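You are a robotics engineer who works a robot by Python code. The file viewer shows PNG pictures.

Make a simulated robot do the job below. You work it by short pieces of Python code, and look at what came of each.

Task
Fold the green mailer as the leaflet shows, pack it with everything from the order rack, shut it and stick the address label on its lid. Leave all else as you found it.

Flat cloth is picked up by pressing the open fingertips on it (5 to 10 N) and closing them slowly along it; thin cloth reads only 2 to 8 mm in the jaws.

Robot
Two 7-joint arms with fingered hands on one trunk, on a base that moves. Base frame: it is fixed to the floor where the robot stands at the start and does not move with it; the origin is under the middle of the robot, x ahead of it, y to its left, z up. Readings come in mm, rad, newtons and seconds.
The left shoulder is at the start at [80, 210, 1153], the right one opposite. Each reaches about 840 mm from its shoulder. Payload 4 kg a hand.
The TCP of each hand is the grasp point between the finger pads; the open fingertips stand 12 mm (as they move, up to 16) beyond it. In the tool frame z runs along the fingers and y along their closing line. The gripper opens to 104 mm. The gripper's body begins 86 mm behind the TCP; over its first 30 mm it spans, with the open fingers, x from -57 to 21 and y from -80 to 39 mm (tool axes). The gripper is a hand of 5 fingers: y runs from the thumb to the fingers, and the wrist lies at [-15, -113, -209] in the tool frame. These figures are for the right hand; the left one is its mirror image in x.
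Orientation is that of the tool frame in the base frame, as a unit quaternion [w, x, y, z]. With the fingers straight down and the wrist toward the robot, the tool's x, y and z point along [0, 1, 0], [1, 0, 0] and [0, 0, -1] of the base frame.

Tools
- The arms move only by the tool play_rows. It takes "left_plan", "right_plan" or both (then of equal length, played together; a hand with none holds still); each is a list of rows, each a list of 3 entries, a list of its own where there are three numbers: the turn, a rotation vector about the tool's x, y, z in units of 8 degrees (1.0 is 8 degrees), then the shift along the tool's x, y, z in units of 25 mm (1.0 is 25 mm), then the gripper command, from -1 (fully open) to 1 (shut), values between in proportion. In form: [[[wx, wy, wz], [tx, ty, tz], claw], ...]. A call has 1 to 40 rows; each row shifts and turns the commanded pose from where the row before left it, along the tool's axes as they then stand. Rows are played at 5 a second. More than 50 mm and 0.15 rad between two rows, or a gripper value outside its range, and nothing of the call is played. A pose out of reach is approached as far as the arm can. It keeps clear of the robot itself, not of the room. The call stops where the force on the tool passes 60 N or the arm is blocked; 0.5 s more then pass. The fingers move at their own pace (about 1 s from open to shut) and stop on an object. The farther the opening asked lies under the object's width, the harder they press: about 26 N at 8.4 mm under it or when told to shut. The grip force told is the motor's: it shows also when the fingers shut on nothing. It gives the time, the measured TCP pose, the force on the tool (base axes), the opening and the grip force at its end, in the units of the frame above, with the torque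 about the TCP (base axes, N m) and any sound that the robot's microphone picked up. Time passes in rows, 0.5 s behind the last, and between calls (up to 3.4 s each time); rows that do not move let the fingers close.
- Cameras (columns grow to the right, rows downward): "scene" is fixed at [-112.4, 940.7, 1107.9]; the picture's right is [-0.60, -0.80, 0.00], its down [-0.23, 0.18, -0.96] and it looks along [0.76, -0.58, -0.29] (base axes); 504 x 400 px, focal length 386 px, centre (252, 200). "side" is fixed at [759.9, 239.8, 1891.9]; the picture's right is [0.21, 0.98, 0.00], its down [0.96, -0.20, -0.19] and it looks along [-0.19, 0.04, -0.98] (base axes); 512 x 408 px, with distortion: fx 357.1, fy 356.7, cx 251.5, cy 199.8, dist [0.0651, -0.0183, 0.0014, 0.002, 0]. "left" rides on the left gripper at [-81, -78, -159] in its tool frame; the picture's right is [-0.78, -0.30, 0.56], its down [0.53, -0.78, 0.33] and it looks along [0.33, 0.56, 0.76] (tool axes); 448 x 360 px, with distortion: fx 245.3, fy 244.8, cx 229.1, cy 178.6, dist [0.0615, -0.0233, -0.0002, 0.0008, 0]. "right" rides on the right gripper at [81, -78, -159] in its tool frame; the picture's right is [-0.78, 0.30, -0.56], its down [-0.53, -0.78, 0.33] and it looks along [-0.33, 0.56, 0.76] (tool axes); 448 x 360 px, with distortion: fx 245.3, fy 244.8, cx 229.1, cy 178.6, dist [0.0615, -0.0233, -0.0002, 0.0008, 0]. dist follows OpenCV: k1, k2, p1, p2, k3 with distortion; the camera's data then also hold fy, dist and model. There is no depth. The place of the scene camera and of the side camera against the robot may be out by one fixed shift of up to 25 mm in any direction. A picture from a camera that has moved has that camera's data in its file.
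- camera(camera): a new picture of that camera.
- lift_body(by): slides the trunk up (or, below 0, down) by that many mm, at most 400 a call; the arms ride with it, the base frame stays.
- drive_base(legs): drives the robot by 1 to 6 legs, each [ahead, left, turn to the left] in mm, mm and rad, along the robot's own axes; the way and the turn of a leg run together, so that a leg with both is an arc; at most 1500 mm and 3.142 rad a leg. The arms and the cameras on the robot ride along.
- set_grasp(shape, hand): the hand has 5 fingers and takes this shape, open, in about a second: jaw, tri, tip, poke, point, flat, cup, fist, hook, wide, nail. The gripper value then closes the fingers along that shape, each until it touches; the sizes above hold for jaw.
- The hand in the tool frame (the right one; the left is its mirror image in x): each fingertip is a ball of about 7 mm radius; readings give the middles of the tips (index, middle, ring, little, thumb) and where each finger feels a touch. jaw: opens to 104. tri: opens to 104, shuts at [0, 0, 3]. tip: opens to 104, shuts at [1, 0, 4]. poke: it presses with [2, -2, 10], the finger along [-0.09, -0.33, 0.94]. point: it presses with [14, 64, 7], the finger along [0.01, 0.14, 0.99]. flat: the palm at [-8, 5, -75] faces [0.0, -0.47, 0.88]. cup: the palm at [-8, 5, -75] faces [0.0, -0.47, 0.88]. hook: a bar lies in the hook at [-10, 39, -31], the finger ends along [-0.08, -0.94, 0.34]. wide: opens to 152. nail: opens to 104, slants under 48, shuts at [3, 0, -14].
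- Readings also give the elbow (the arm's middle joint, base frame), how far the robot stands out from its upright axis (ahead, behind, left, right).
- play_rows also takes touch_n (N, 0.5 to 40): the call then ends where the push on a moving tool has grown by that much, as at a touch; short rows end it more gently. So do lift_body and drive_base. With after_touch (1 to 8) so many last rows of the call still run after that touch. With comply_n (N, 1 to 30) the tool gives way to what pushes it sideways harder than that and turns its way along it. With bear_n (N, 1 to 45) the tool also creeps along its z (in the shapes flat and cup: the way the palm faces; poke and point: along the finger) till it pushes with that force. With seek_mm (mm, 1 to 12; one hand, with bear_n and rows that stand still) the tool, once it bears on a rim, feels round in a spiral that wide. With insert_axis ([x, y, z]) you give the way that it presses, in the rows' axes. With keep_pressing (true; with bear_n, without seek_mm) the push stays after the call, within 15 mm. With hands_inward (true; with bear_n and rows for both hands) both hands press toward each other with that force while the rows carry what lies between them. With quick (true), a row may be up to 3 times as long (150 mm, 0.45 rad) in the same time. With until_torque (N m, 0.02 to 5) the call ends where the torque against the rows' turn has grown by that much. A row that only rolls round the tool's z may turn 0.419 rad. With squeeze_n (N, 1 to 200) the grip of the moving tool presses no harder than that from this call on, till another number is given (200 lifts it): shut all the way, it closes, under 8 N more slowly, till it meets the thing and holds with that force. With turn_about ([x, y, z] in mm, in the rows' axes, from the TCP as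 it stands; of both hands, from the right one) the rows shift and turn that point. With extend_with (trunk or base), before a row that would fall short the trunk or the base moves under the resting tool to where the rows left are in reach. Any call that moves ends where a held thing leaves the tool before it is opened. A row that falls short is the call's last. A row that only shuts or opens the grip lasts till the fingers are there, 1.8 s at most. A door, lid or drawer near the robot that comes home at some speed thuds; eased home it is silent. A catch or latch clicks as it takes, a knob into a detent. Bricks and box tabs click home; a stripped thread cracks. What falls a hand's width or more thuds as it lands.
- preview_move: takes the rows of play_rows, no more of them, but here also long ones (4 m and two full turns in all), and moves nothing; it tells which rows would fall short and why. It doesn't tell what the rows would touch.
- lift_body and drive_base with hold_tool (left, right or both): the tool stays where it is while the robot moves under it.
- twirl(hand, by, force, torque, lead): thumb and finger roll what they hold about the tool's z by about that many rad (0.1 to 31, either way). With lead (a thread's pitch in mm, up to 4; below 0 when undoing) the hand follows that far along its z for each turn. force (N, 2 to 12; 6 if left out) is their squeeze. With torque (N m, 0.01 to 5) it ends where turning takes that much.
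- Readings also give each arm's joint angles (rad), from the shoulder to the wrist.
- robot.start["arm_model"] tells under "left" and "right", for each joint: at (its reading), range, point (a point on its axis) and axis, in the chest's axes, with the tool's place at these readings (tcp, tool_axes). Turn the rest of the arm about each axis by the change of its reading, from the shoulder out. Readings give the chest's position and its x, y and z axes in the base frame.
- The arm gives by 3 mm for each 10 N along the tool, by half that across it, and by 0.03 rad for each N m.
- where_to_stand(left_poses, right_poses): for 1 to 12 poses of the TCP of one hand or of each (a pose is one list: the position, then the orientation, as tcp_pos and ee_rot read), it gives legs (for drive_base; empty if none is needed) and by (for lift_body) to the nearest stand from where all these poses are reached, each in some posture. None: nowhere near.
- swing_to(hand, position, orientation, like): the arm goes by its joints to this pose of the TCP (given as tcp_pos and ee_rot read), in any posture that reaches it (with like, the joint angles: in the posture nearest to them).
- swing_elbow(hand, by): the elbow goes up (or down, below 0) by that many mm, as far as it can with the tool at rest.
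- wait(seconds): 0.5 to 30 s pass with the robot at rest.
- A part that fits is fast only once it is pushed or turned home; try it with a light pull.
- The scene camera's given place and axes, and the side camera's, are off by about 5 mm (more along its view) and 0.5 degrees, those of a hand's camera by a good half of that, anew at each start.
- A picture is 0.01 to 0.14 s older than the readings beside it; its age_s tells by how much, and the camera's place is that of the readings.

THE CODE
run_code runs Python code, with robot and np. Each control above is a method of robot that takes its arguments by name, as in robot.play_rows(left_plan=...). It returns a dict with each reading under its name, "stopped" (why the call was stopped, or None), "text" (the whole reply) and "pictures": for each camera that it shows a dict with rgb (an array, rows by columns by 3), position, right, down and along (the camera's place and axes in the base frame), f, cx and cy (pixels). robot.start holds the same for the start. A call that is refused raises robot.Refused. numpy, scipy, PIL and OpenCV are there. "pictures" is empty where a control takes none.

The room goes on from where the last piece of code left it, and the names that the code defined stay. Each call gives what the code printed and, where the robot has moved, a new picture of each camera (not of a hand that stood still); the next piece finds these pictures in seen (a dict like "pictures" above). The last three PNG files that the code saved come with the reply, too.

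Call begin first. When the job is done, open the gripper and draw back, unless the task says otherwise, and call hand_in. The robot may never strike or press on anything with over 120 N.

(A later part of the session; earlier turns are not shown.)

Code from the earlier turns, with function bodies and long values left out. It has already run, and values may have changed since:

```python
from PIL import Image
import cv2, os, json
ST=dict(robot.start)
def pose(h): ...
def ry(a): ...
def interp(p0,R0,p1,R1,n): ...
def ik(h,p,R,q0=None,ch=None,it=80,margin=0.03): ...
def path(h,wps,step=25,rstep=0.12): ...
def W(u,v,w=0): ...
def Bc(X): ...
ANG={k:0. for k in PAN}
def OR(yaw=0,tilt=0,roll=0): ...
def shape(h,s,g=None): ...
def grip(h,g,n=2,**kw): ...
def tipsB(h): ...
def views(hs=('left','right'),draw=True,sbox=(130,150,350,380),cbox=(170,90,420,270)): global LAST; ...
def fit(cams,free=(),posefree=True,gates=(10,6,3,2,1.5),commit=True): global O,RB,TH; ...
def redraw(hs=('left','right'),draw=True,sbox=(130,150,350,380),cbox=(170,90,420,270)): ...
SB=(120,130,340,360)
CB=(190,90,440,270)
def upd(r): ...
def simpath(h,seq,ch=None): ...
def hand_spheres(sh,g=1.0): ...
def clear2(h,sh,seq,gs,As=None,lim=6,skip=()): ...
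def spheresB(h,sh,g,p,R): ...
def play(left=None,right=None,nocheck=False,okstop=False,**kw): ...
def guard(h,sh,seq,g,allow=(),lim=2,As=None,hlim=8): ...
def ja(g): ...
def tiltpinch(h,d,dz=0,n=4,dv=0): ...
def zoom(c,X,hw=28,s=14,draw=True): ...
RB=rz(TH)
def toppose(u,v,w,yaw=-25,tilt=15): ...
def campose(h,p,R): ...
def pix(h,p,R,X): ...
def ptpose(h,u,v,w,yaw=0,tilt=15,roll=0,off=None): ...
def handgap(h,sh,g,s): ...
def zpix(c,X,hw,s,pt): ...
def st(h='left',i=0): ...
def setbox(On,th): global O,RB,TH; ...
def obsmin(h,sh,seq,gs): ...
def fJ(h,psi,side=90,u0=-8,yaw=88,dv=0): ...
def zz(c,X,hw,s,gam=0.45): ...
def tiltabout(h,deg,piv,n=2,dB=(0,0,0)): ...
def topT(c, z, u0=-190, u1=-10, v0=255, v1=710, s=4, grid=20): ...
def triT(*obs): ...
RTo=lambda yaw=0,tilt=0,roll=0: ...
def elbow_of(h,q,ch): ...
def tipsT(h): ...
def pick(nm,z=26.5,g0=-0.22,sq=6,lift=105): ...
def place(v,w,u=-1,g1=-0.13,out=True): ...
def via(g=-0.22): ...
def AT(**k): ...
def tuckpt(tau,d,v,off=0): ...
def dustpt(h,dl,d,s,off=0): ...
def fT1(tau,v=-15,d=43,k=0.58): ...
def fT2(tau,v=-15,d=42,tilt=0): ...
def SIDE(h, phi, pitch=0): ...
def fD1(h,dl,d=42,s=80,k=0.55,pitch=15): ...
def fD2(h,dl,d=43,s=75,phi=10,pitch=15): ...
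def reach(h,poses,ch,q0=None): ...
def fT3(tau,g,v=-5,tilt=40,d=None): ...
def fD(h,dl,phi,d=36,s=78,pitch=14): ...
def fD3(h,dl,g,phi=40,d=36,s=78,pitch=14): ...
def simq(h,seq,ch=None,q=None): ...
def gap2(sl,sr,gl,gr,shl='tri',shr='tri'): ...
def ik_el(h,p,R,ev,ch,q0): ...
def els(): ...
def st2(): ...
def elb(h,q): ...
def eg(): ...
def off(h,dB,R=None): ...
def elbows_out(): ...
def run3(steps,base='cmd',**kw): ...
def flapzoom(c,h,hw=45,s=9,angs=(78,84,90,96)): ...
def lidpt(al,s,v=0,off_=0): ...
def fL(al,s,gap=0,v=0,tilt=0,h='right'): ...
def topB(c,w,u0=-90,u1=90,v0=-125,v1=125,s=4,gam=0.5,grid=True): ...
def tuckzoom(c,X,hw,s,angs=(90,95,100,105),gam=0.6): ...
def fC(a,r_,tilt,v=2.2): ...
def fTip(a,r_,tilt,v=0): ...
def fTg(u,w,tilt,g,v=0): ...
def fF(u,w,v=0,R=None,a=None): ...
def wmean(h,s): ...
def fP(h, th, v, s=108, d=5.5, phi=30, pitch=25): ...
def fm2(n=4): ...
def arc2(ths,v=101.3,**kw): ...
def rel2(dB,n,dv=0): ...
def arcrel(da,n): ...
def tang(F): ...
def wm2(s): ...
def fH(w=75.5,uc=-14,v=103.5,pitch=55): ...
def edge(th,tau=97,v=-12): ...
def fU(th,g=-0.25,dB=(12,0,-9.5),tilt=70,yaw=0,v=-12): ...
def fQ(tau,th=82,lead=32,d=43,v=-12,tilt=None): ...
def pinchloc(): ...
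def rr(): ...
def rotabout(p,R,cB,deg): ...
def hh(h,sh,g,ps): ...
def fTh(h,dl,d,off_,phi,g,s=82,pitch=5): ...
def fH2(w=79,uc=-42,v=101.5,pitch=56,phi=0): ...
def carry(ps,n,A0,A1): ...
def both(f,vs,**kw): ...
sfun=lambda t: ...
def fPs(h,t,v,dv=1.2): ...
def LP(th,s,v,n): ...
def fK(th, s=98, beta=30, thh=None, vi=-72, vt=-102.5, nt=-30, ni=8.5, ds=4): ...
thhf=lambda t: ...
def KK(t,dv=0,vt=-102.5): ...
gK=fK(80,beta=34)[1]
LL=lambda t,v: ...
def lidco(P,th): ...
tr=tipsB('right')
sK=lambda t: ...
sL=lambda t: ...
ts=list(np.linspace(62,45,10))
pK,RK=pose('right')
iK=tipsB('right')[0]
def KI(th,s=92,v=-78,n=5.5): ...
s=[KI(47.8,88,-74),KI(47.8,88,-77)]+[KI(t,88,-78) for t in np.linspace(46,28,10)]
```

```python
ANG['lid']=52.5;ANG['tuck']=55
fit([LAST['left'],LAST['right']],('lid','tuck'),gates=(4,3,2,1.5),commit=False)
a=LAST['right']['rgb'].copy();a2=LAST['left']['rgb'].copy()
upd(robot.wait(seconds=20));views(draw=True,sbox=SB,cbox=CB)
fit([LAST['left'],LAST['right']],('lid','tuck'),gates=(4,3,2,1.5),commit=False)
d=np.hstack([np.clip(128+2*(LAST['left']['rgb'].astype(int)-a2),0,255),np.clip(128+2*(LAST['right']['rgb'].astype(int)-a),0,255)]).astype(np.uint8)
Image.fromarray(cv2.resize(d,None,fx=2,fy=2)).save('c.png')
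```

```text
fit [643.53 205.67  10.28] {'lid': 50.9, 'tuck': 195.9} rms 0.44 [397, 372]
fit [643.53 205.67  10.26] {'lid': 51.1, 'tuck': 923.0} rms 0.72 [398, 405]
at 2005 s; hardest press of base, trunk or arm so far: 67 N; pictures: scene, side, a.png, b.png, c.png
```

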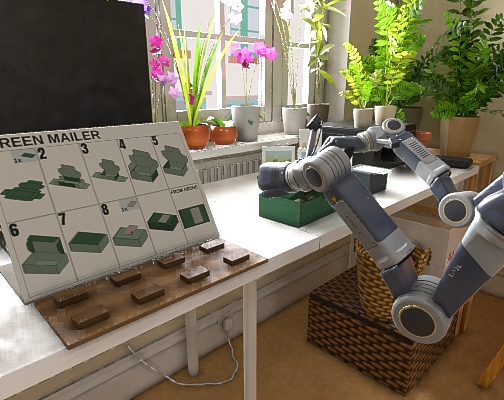

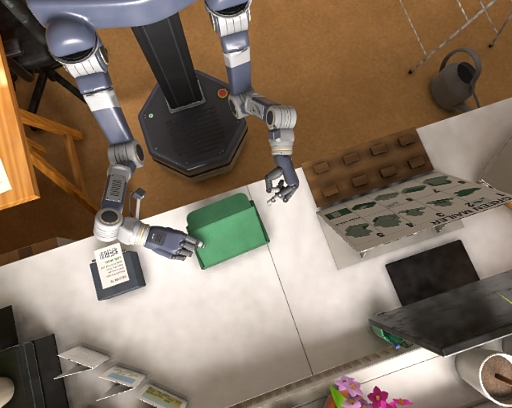

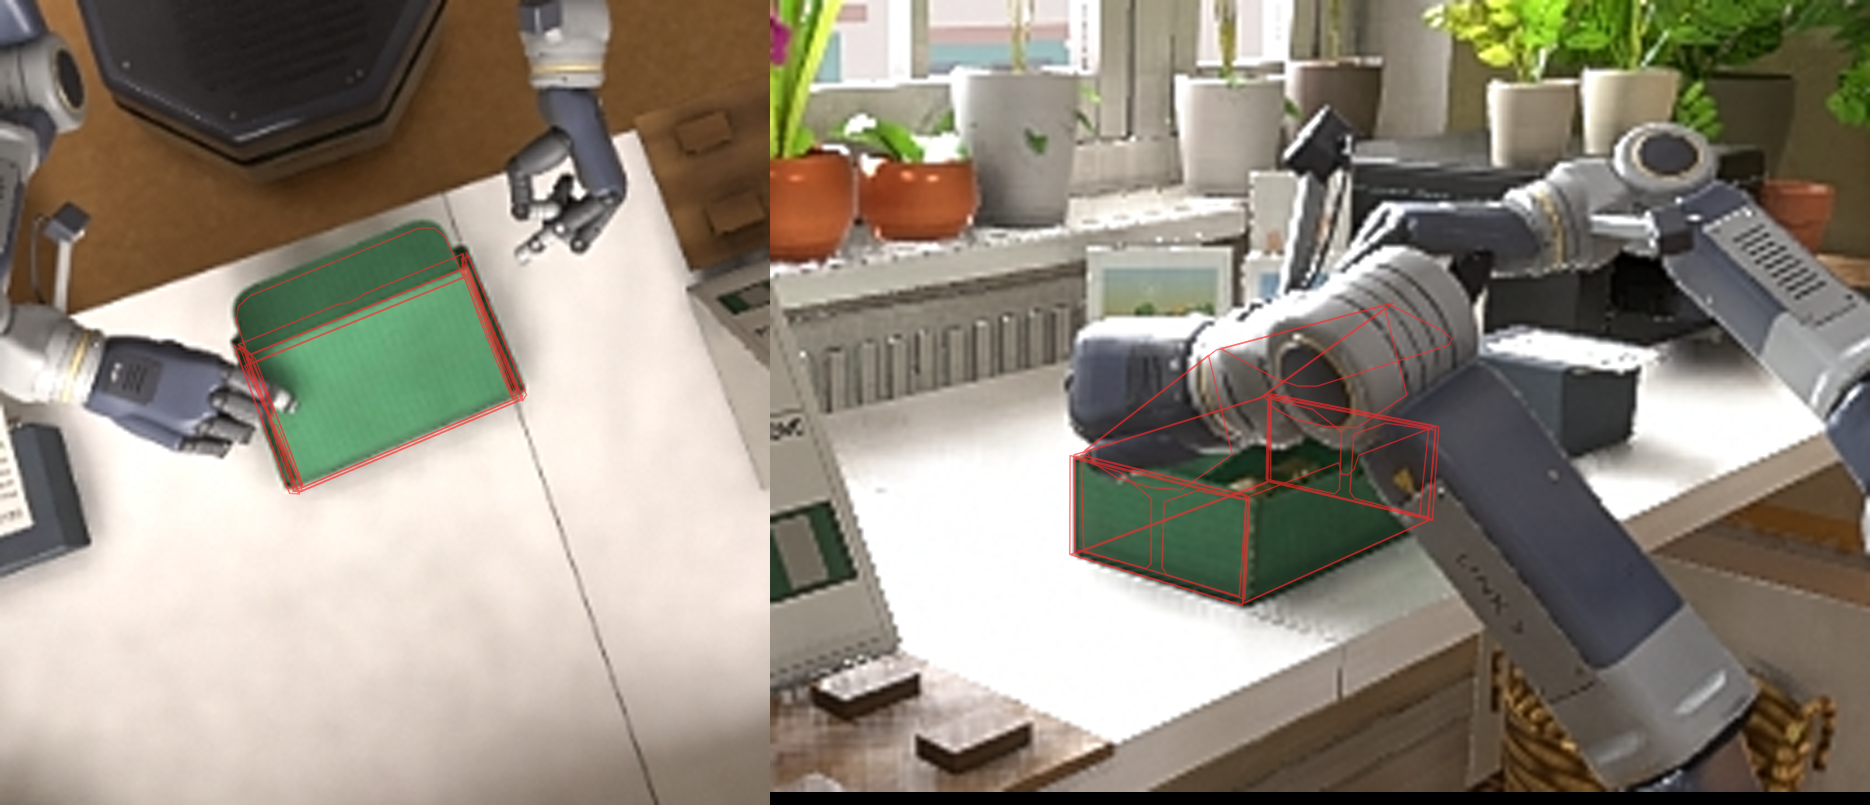

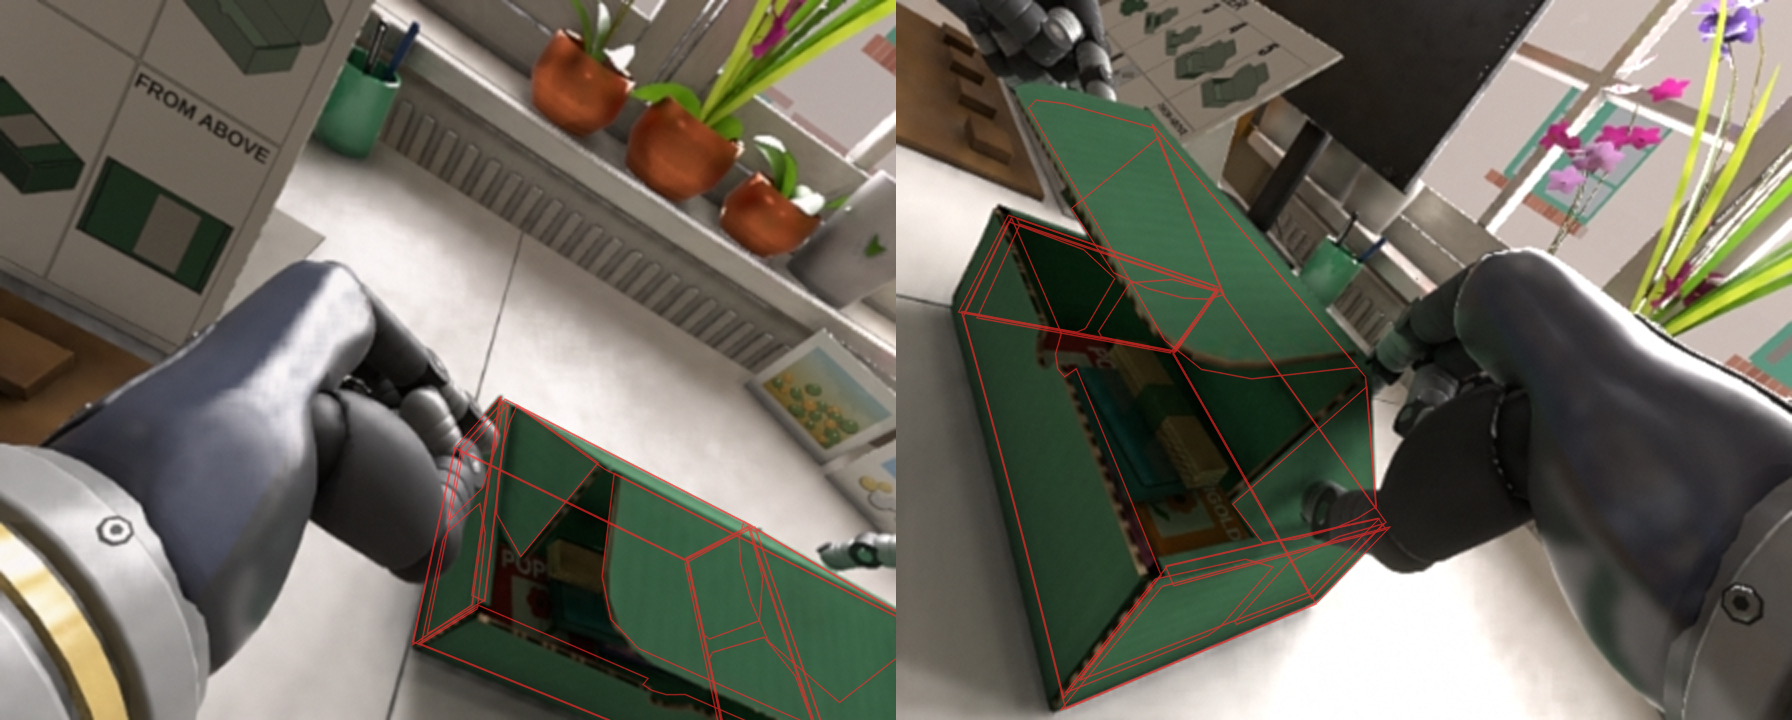

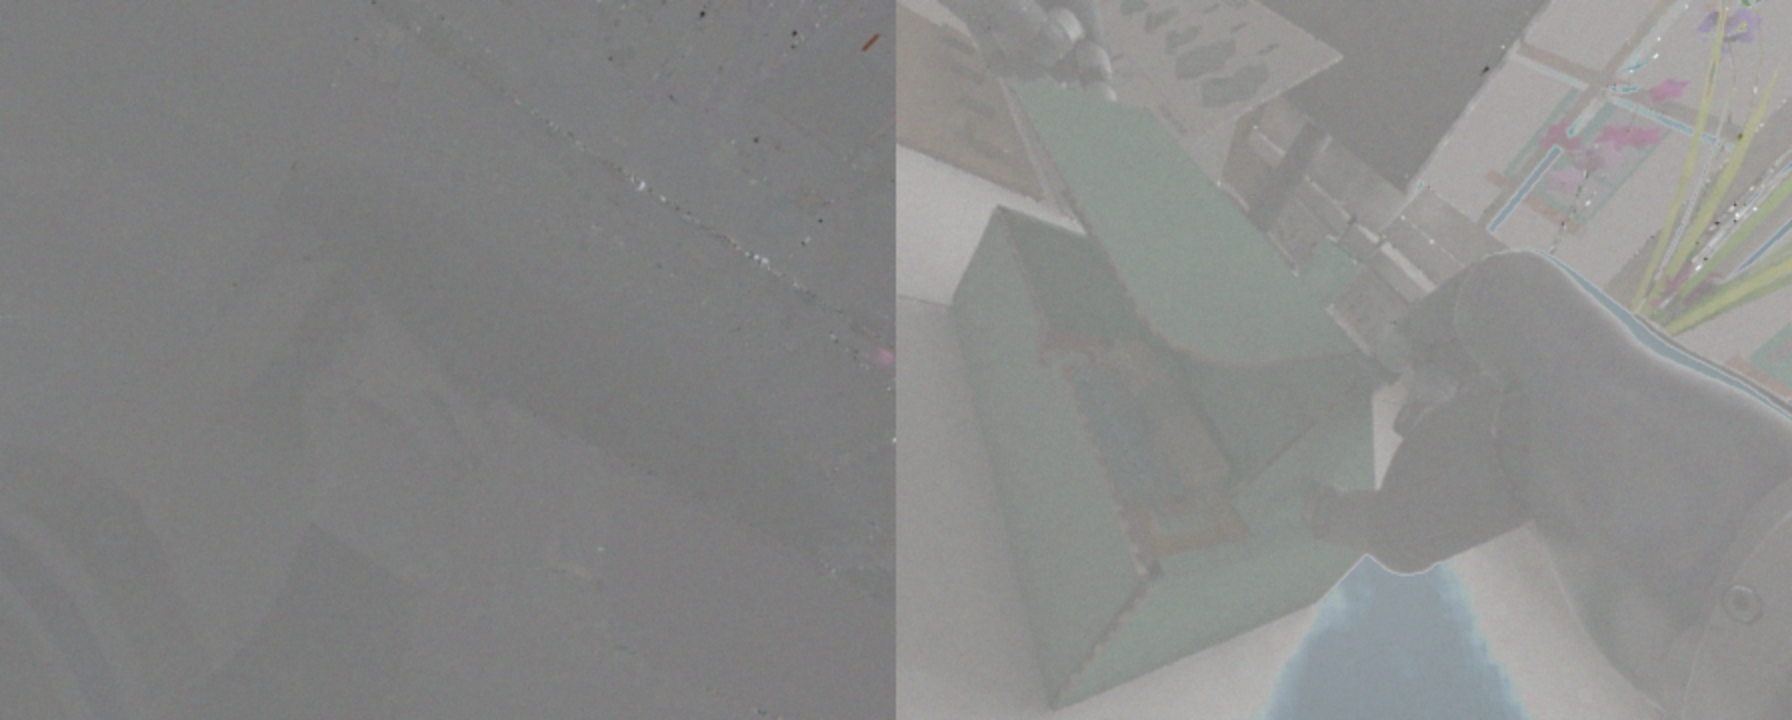

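```python
setbox((641.3,205.4,734.4),10.6);ANG.update(lid=52,tuck=55)
def fRp(th,s=52,v=5,n=7.5,thh=14,phi=12,pitch=55):
    R=RB@ry(thh)@RB.T@SIDE('right',phi,pitch);return (W(*LP(th,s,v,n))-R@[0,-7.5,3.2],R)
def fLp(u,w,v=22,tilt=58,yaw=-12):
    R=OR(yaw,tilt);return (W(u,v,w)-R@[-8,7.5,4.2],R)
def hh2(a,b):
    n1,X1,r1=spheresB('left',*a);n2,X2,r2=spheresB('right',*b)
    D=np.linalg.norm(X1[:,None]-X2[None],axis=2)-r1[:,None]-r2[None];i,j=np.unravel_index(D.argmin(),D.shape);return round(float(D[i,j]),1),n1[i],n2[j]
for th in (40,28,0):
    ps=fRp(th);q,e1,e2=ik('right',*ps,it=200);print(th,q.round(2),round(e1+e2,1),clear2('right','tip',[ps],[1],As=[AT(lid=91-th)],lim=15),obsmin('right','tip',[ps],[1])['label'])
for (u,w,tau) in ((-93,108,60),(-66,84,104),(-74,58,55)):
    ps=fLp(u,w);q,e1,e2=ik('left',*ps,it=200);print(u,w,q.round(2),round(e1+e2,1),clear2('left','tri',[ps],[1],As=[AT(lid=91-28,tuck=tau)],lim=10),obsmin('left','tri',[ps],[1])['table'],hh2(('tri',1,*ps),('tip',1,*fRp(28))))
print(hand_spheres('tri',1)[0],hand_spheres('tri',1)[1][[i for i,n in enumerate(hand_spheres('tri',1)[0]) if 'tip' in n]])
```

```text
40 [-0.22  1.31  0.06  0.74  0.2  -1.46  0.63] 0.1 {('tip0', 'lid'): (5.4, 0), ('f3', 'lid'): (13.0, 0), ('thumb', 'lid'): (7.1, 0), ('thumbtip', 'lid'): (0.0, 0)} (205, 'palm')
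28 [-0.23  1.27  0.06  0.8   0.2  -1.48  0.64] 0.1 {('f0', 'lid'): (14.0, 0), ('tip0', 'lid'): (2.7, 0), ('thumb', 'lid'): (10.4, 0), ('thumbtip', 'lid'): (0.1, 0)} (202, 'palm')
0 [-0.23  1.18  0.07  0.88  0.2  -1.47  0.64] 0.0 {('f0', 'lid'): (1.2, 0), ('tip0', 'lid'): (-4.0, 0), ('f1', 'lid'): (11.7, 0), ('f2', 'lid'): (7.9, 0), ('f3', 'lid'): (11.6, 0), ('thumbtip', 'lid'): (0.2, 0)} (197, 'palm')
-93 108 [-0.34  0.2  -0.16  1.95 -0.65 -0.59  0.57] 0.1 {('tip0', 'tuck'): (1.8, 0), ('tip1', 'tuck'): (-0.2, 0), ('thumbtip', 'tuck'): (-2.6, 0)} (89, 'thumb') (96.5, 'f0', 'thumbbase')
-66 84 [-0.34  0.22 -0.1   1.82 -0.68 -0.48  0.62] 0.1 {('thumbtip', 'front'): (1.4, 0), ('f0', 'tuck'): (6.9, 0), ('tip0', 'tuck'): (1.3, 0), ('f1', 'tuck'): (3.3, 0), ('tip1', 'tuck'): (-2.3, 0), ('thumbtip', 'tuck'): (4.7, 0)} (65, 'thumb') (73.5, 'f0', 'thumb')
-74 58 [-0.38  0.15 -0.07  1.8  -0.83 -0.42  0.76] 0.0 {('f0', 'front'): (5.7, 0), ('tip0', 'front'): (0.3, 0), ('f1', 'front'): (3.5, 0), ('tip1', 'front'): (-3.4, 0), ('thumbtip', 'front'): (6.8, 0), ('f0', 'tuck'): (-3.5, 0), ('f1', 'tuck'): (-1.8, 0), ('f2', 'tuck'): (-1.4, 0), ('f3', 'tuck'): (-0.5, 0)} (39, 'thumb') (87.8, 'f0', 'thumb')
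['palm', 'palm', 'palm', 'palm', 'palm', 'palm', 'palm', 'palm', 'palm', 'palm', 'palm', 'palm', 'palm', 'palm', 'palm', 'palm', 'palm', 'palm', 'palm', 'palm', 'palm', 'palm', 'palm', 'palm', 'cuff', 'cuff', 'cuff', 'wrist', 'cam', 'cam', 'cam', 'cam', 'f0', 'f0', 'f0', 'f0', 'f0', 'f0', 'tip0', 'tip0', 'tip0', 'f1', 'f1', 'f1', 'f1', 'f1', 'f1', 'tip1', 'tip1', 'tip1', 'f2', 'f2', 'f2', 'f2', 'f2', 'f2', 'f2', 'f2', 'f2', 'f3', 'f3', 'f3', 'f3', 'f3', 'f3', 'f3', 'f3', 'f3', 'thumbbase', 'thumbbase', 'thumbbase', 'thumb', 'thumb', 'thumb', 'thumbtip', 'thumbtip', 'thumbtip'] [[  9.    21.25  -7.05]
 [  9.    14.12  -1.53]
 [  9.     7.     4.  ]
 [ -9.    21.25  -7.05]
 [ -9.    14.12  -1.53]
 [ -9.     7.     4.  ]
 [  1.   -16.   -15.  ]
 [  0.5  -11.5   -6.  ]
 [  0.    -7.     3.  ]]
at 2005 s; hardest press of base, trunk or arm so far: 67 N; pictures: none, as the robot has not moved
```

```python
def fLp(u,w,v=20,tilt=52,yaw=0):
    R=OR(yaw,tilt);return (W(u,v,w)-R@[0,7.3,4.2],R)
A=off('right',[18,-12,40]);B=fRp(39,n=45);C=fRp(39,n=16)
s1=path('right',[A],step=12);guard('right','tip',s1,gK,lim=-1);play(right=s1,quiet=True);grip('right',1,4,squeeze_n=200)
s=path('right',[B,C],step=12,rstep=0.1);guard('right','tip',s,1,lim=3);print(simpath('right',s)[:3]);play(right=s,quiet=True)
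Lm=(W(-120,120,150),interp(*pose('left'),*fLp(-125,140),2)[0][1])
s=path('left',[Lm],step=14,rstep=0.1);guard('left','poke',s,-1,lim=5);print(simpath('left',s)[:3],clear2('left','jaw',[Lm],[-1],lim=25));play(left=s,quiet=True)
shape('left','jaw');shape('left','tri');grip('left',1,5,squeeze_n=200)
s=path('left',[fLp(-125,150,v=50),fLp(-100,150)],step=14,rstep=0.1);guard('left','tri',s,1,lim=5);print(simpath('left',s)[:3]);play(left=s,quiet=True);eg();st2()
views(draw=False,sbox=SB,cbox=CB);fit(list(LAST.values()),('lid',),gates=(4,3,2,1.5),commit=False);redraw(sbox=SB,cbox=CB)
```

```text
clear right {}
  hands (215.6, 'tip0', 'tip0', 0)
clear right {}
  hands (143.5, 'thumbtip', 'tip0', 16)
(np.float64(-1.3409477138548525), np.float64(0.541454525465558), np.float64(0.16942409706255843))
clear left {}
  hands (145.8, 'tip0', 'thumb', 0)
(np.float64(-1.2437751921601479), np.float64(0.3683208051571629), np.float64(0.025403269308076376)) {}
clear left {}
  hands (98.4, 'f0', 'cuff', 9)
(np.float64(-1.1337854485280634), np.float64(0.37596116808886526), np.float64(0.23825670460950263))
elbows [[180.0, 174.0, -277.0], [358.0, -149.0, -91.0]] j6 -1.138 -1.452
 elbow gap 413.0
left [-108.8   19.5  145.5] [[-83.9, 12.0, 171.6], [-108.1, 28.8, 143.6], [-107.1, 16.1, 143.6]] F [0.5 0.8 0. ] None
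right [ 42.6   1.1 112.1] [[48.2, 3.7, 108.7], [42.9, -38.6, 157.0], [41.1, -1.2, 109.3]] F [-0.4 -0.1 -0.5] None
fit [640.12 207.82  10.55] {'lid': 51.2} rms 0.56 [224, 292, 109, 377]
at 2025 s; hardest press of base, trunk or arm so far: 67 N; pictures: scene, right, left, side, a.png, b.png
```

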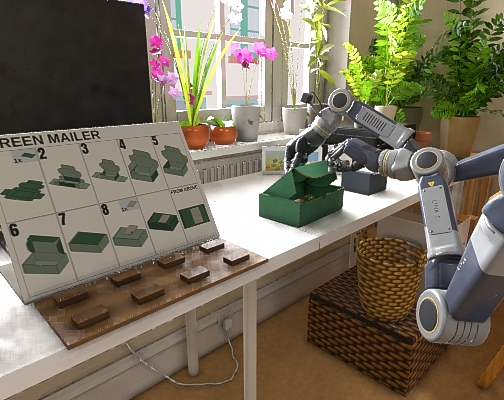

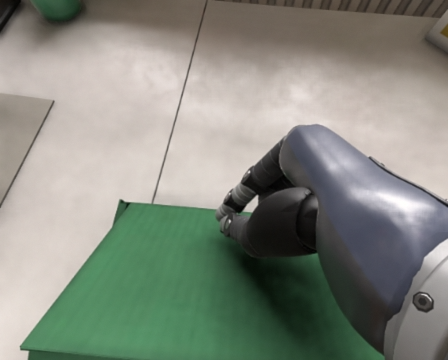

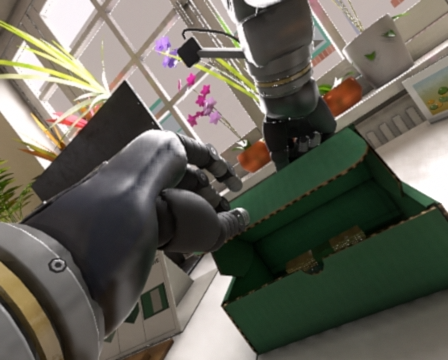

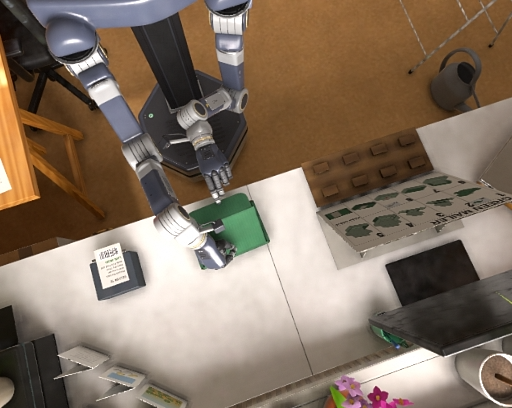

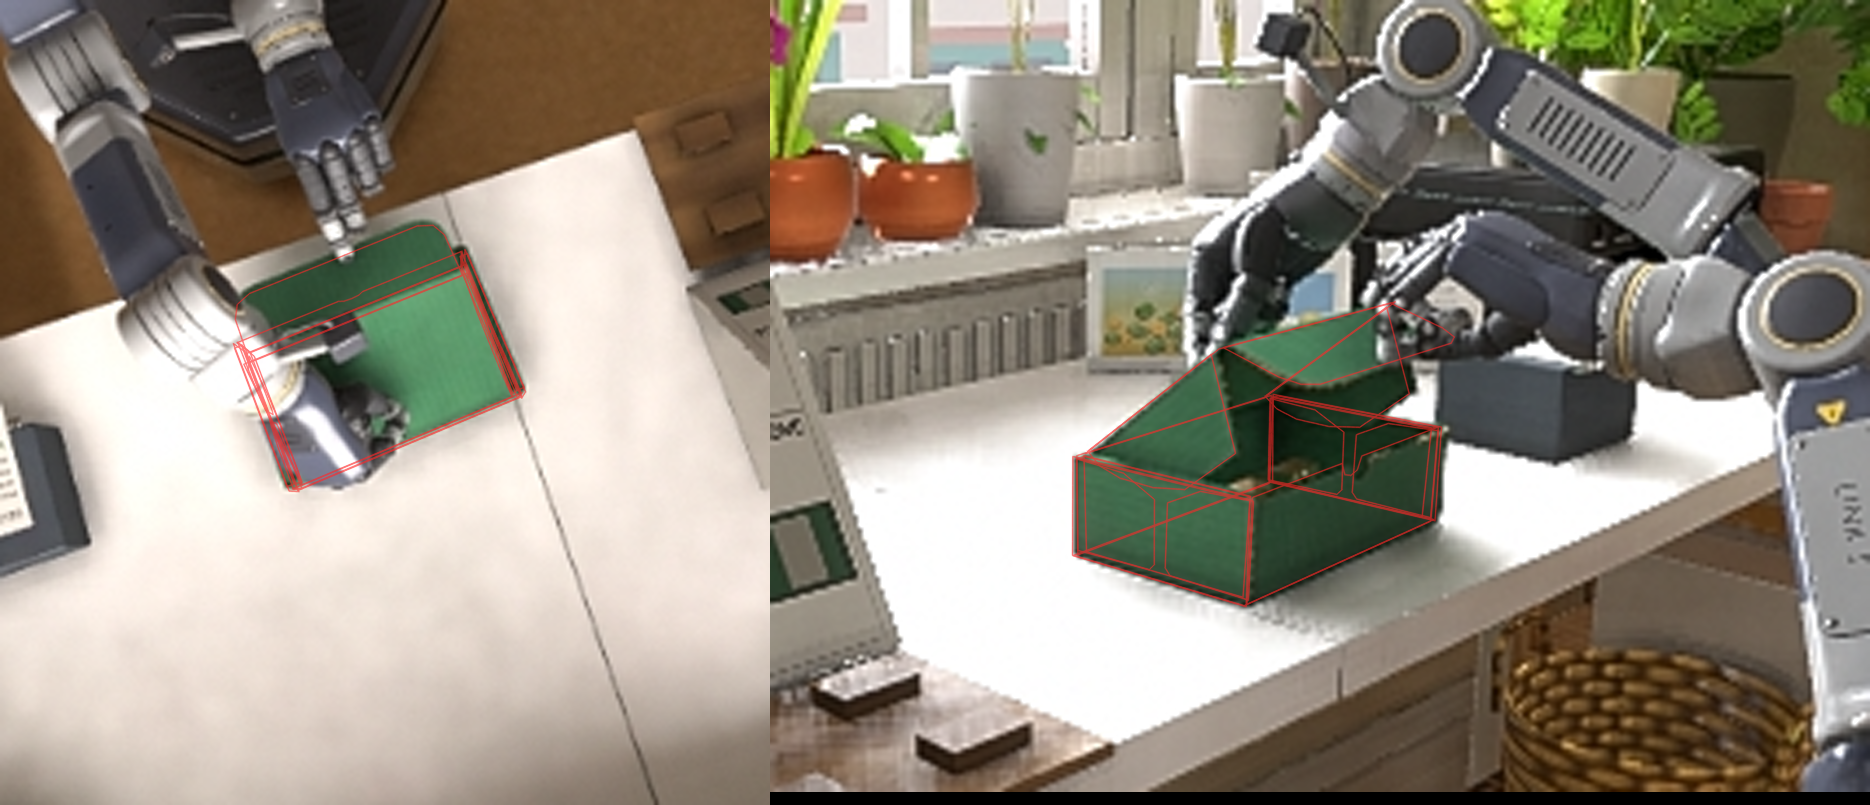

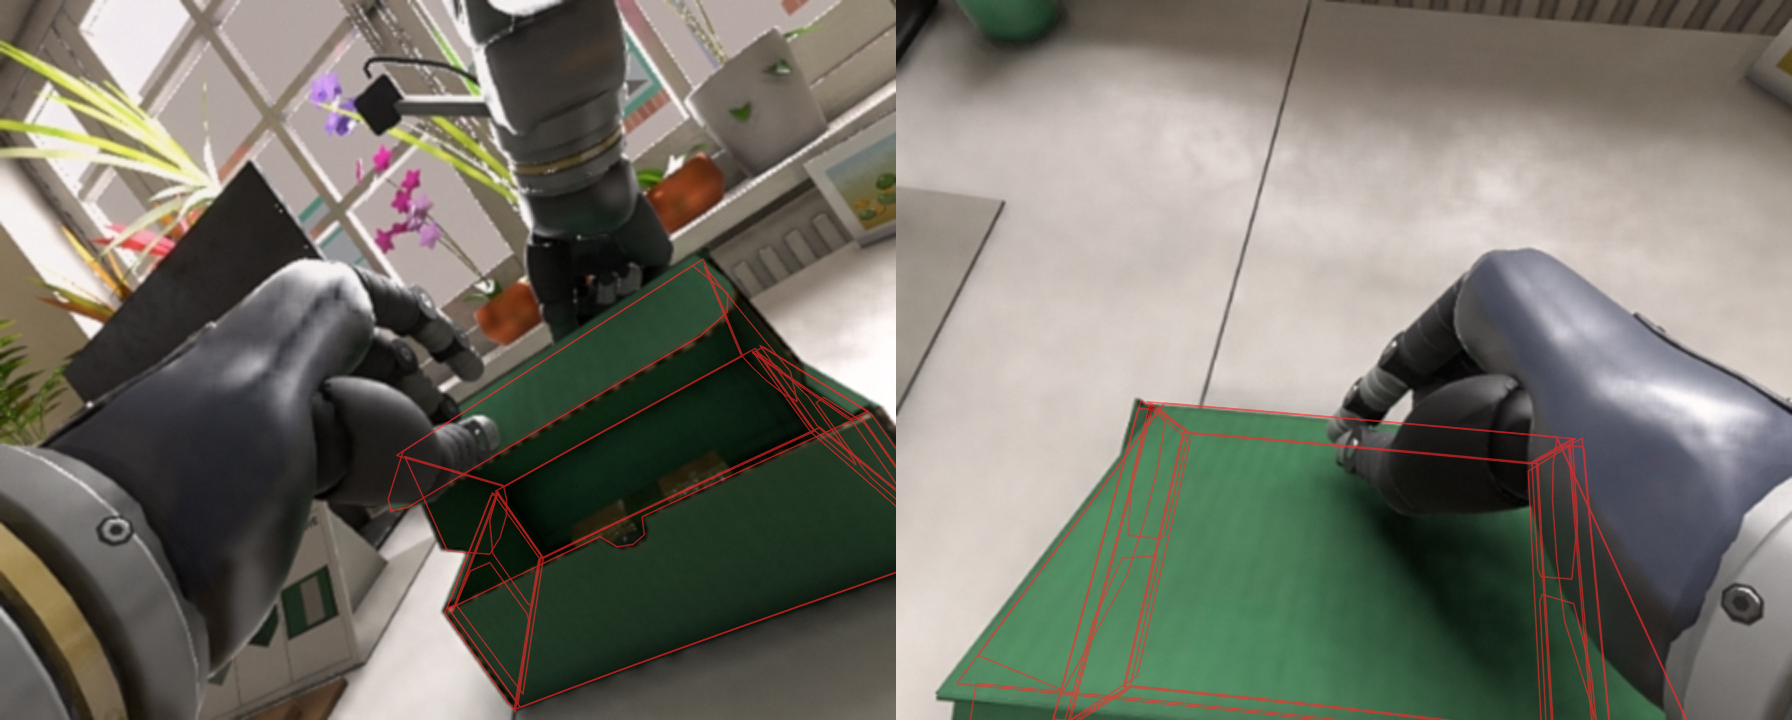

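```python
gl2=-0.4
play(left=path('left',[off('left',[-30,10,15])],step=12),quiet=True)
grip('left',gl2,5);grip('right',0.75,4)
def fLt(u,w,v=30,tilt=55):
    R=OR(0,tilt);return (W(u,v,w)-R@[0,-ja(gl2),3.2],R)
def fRp(th,s=52,v=10,n=7.5,thh=14,phi=12,pitch=55):
    R=RB@ry(thh)@RB.T@SIDE('right',phi,pitch);return (W(*LP(th,s,v,n))-R@[0,-ja(0.75),3.2],R)
st2()
for (u,w,tau) in ((-96,122,55),(-85,97,75),(-65.5,82,104)):
    ps=fLt(u,w);q,e1,e2=ik('left',*ps,it=200);print(u,w,q.round(2),round(e1+e2,1),clear2('left','tri',[ps],[gl2],As=[AT(lid=91-30,tuck=tau)],lim=10),obsmin('left','tri',[ps],[gl2])['table'],hh2(('tri',gl2,*ps),('tip',0.75,*fRp(28))))
for th in (39,28,15): print(clear2('right','tip',[fRp(th)],[0.75],As=[AT(lid=91-th)],lim=15))
```

```text
left [-138.5   30.6  160. ] [[-109.2, 21.5, 191.8], [-109.8, 38.3, 191.7], [-163.5, 30.5, 122.8]] F [-0.2 -0.3 -0.1] None
right [ 42.5   1.1 112.1] [[54.6, 1.2, 107.0], [39.5, -31.4, 147.1], [28.6, 5.3, 112.9]] F [0.1 0.4 0.1] None
-96 122 [-0.34  0.5  -0.3   1.86 -0.81 -1.02  0.66] 0.2 {('thumbtip', 'tuck'): (7.4, 0)} (115, 'thumbtip') (57.1, 'tip0', 'cuff')
-85 97 [-0.33  0.46 -0.3   1.8  -0.85 -0.94  0.74] 0.0 {('thumbtip', 'tuck'): (-2.0, 0)} (90, 'thumbtip') (44.7, 'tip0', 'thumbbase')
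-65.5 82 [-0.31  0.47 -0.29  1.73 -0.87 -0.87  0.79] 0.0 {('thumbtip', 'front'): (9.4, 0), ('thumbtip', 'tuck'): (-0.7, 0)} (75, 'thumbtip') (26.9, 'tip0', 'thumbbase')
{('tip0', 'lid'): (10.4, 0), ('thumb', 'lid'): (7.3, 0), ('thumbtip', 'lid'): (-0.0, 0)}
{('tip0', 'lid'): (5.7, 0), ('thumb', 'lid'): (10.3, 0), ('thumbtip', 'lid'): (0.1, 0)}
{('f0', 'lid'): (9.3, 0), ('tip0', 'lid'): (-0.2, 0), ('thumb', 'lid'): (13.3, 0), ('thumbtip', 'lid'): (0.1, 0)}
at 2030 s; hardest press of base, trunk or arm so far: 67 N; pictures: scene, right, left, side
```

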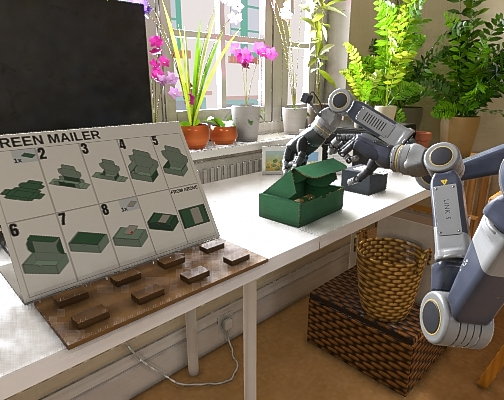

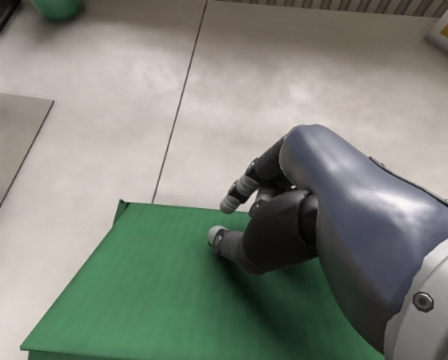

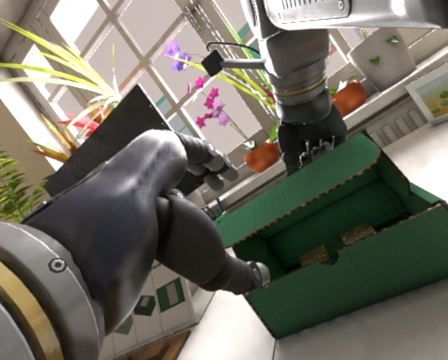

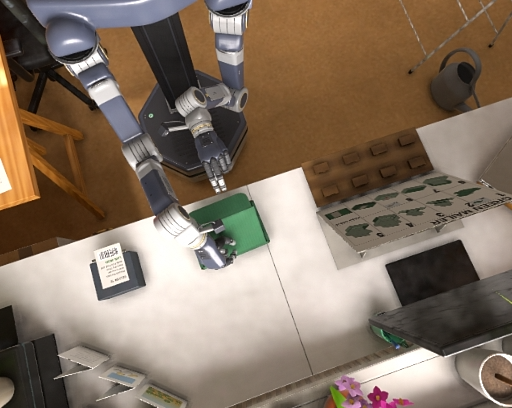

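```python
s=path('right',[fRp(39,n=11)],step=4)+[fRp(t) for t in np.linspace(40,29,8)]
play(right=s,quiet=True);print(wm2(1));st2()
ANG['lid']=60
views(draw=False,sbox=SB,cbox=CB);fit(list(LAST.values()),('lid',),gates=(4,3,2,1.5),commit=False)
fit([LAST['left']],('lid','tuck'),gates=(4,3,2,1.5),commit=False);redraw(sbox=SB,cbox=CB)
```

```text
(2033.2, -0.447, [[0.01, 0.45, -0.05], [1.84, 0.27, 3.25]])
left [-138.5   30.7  160.1] [[-109.2, 21.6, 191.9], [-109.7, 38.4, 191.8], [-163.5, 30.6, 122.9]] F [-0.   0.4 -0.3] None
right [39.   6.4 99.7] [[51.1, 6.6, 94.5], [36.2, -26.4, 134.4], [23.7, 11.2, 99.9]] F [1.4 0.6 2.7] [None, None, None, None, [-6.2, -16.6, 11.3]]
fit [638.88 206.69  11.08] {'lid': 60.3} rms 0.52 [232, 283, 115, 386]
fit [639.8  206.38  10.65] {'lid': 56.5, 'tuck': 64.2} rms 0.45 [127]
at 2033 s; hardest press of base, trunk or arm so far: 67 N; pictures: scene, right, side, a.png, b.png
```

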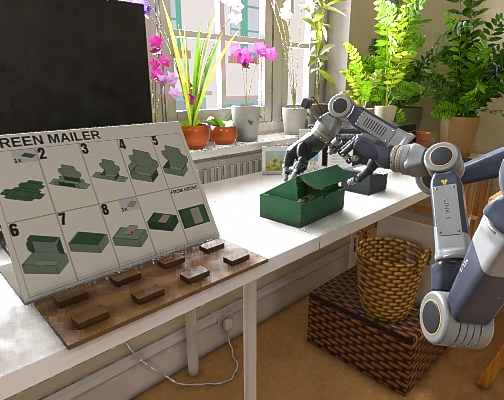

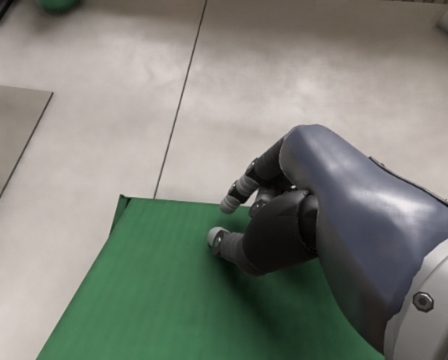

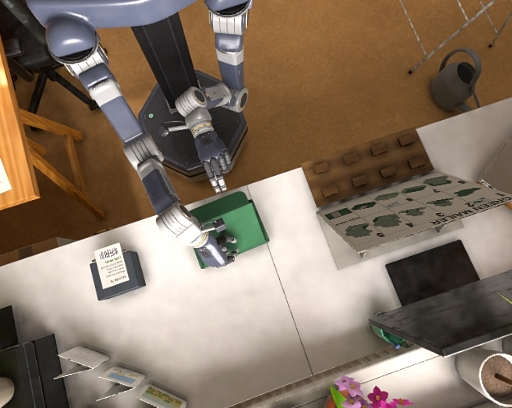

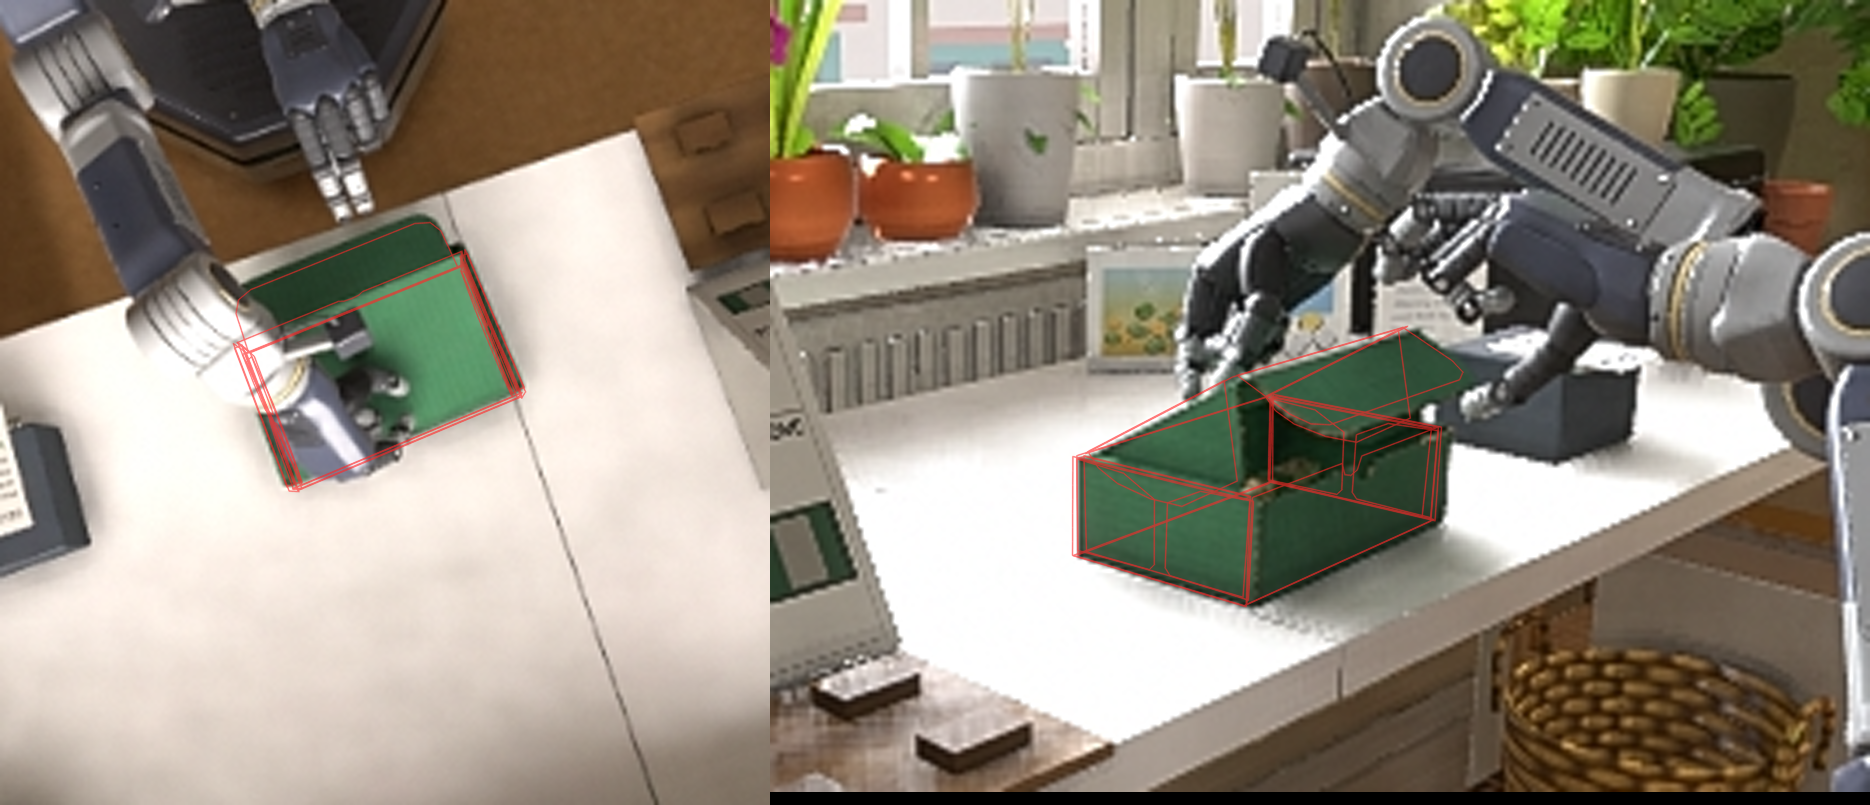

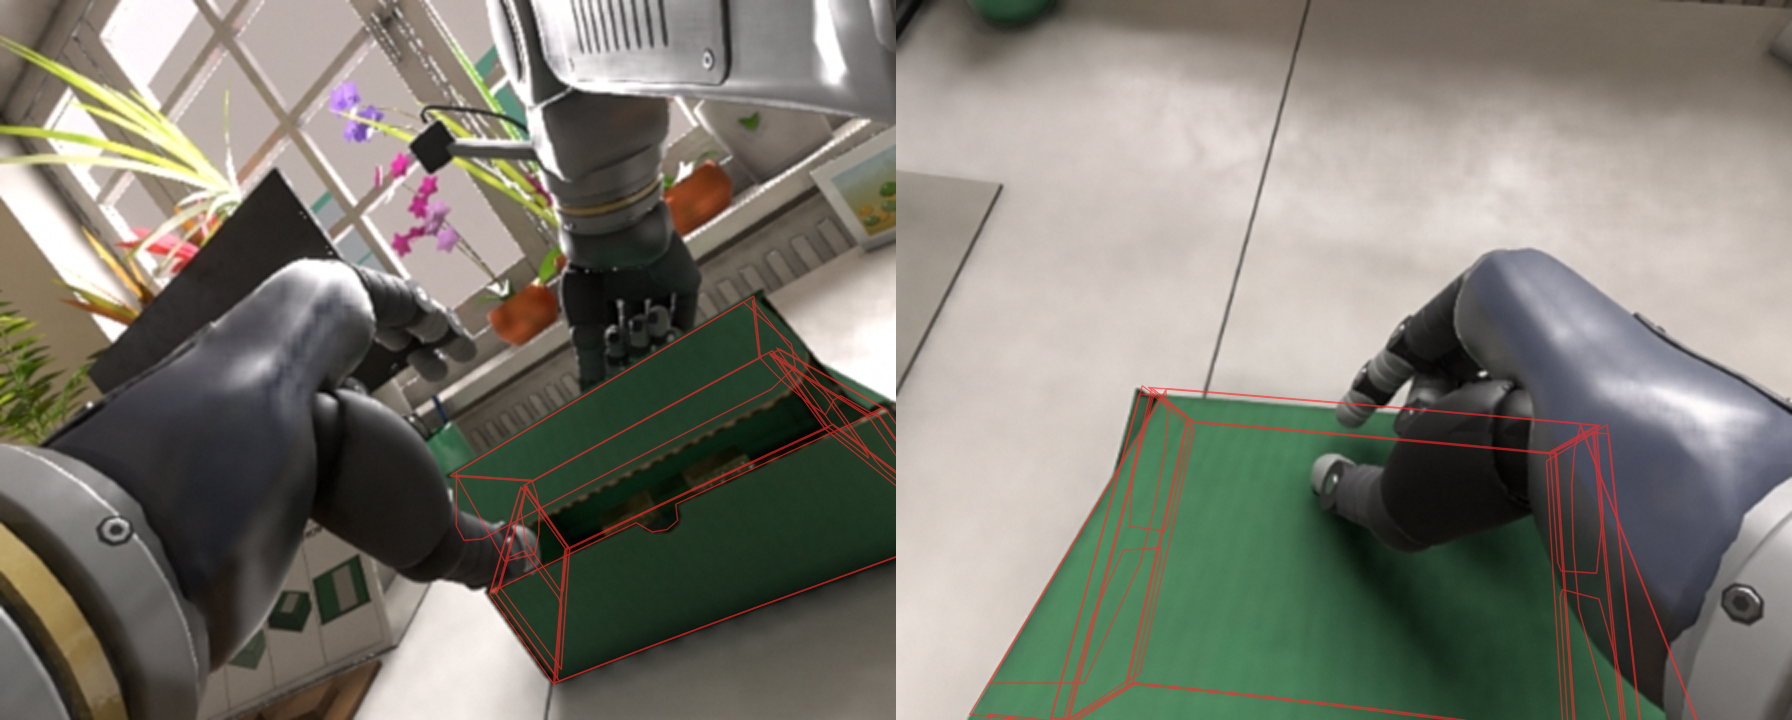

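```python
setbox((638.5,206,734.4),11);ANG.update(lid=61,tuck=57)
def ballT(th,tau,d=41,r=9.2):
    t=np.radians(th);ps=np.radians(90+th-tau)
    return (66.4-128*np.cos(t)-d*np.sin(ps)-r*np.cos(ps),66+128*np.sin(t)-d*np.cos(ps)+r*np.sin(ps))
s=path('left',[fLt(-125,140),fLt(*ballT(30,42))],step=12);guard('left','tri',s,gl2,lim=3);play(left=s,quiet=True)
s=[fLt(*ballT(30,ta)) for ta in np.linspace(47,95,13)]
play(left=s[:7],quiet=True);print(wm2(0.6));play(left=s[7:],quiet=True,base='cmd');print(wm2(1));st2()
ANG['tuck']=94
views(draw=False,sbox=SB,cbox=CB);fit(list(LAST.values()),('lid',),gates=(4,3,2,1.5),commit=False);redraw(sbox=SB,cbox=CB)
```

```text
clear left {}
  hands (54.9, 'tip0', 'cuff', 7)
(2037.7, -0.089, [[-0.67, -0.08, 0.34], [0.18, -0.39, 1.91]])
(2040.4, 0.006, [[-1.84, -0.2, 0.68], [0.56, 0.25, 0.87]])
left [-47.6  30.6 135.7] [[-20.2, 21.4, 169.1], [-20.7, 38.2, 168.9], [-70.2, 30.3, 97.6]] F [-1.4  0.8  0. ] [None, None, None, None, [-3.6, -49.2, 11.1]]
right [42.   3.1 96.7] [[54.0, 3.2, 91.4], [39.0, -29.6, 131.5], [27.2, 7.9, 98.2]] F [0.5 0.3 0.9] [None, None, None, None, [-6.0, -16.6, 11.5]]
fit [640.66 206.04  11.55] {'lid': 62.4} rms 0.61 [199, 235, 84, 257]
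at 2040 s; hardest press of base, trunk or arm so far: 67 N; pictures: scene, left, side, a.png, b.png
```

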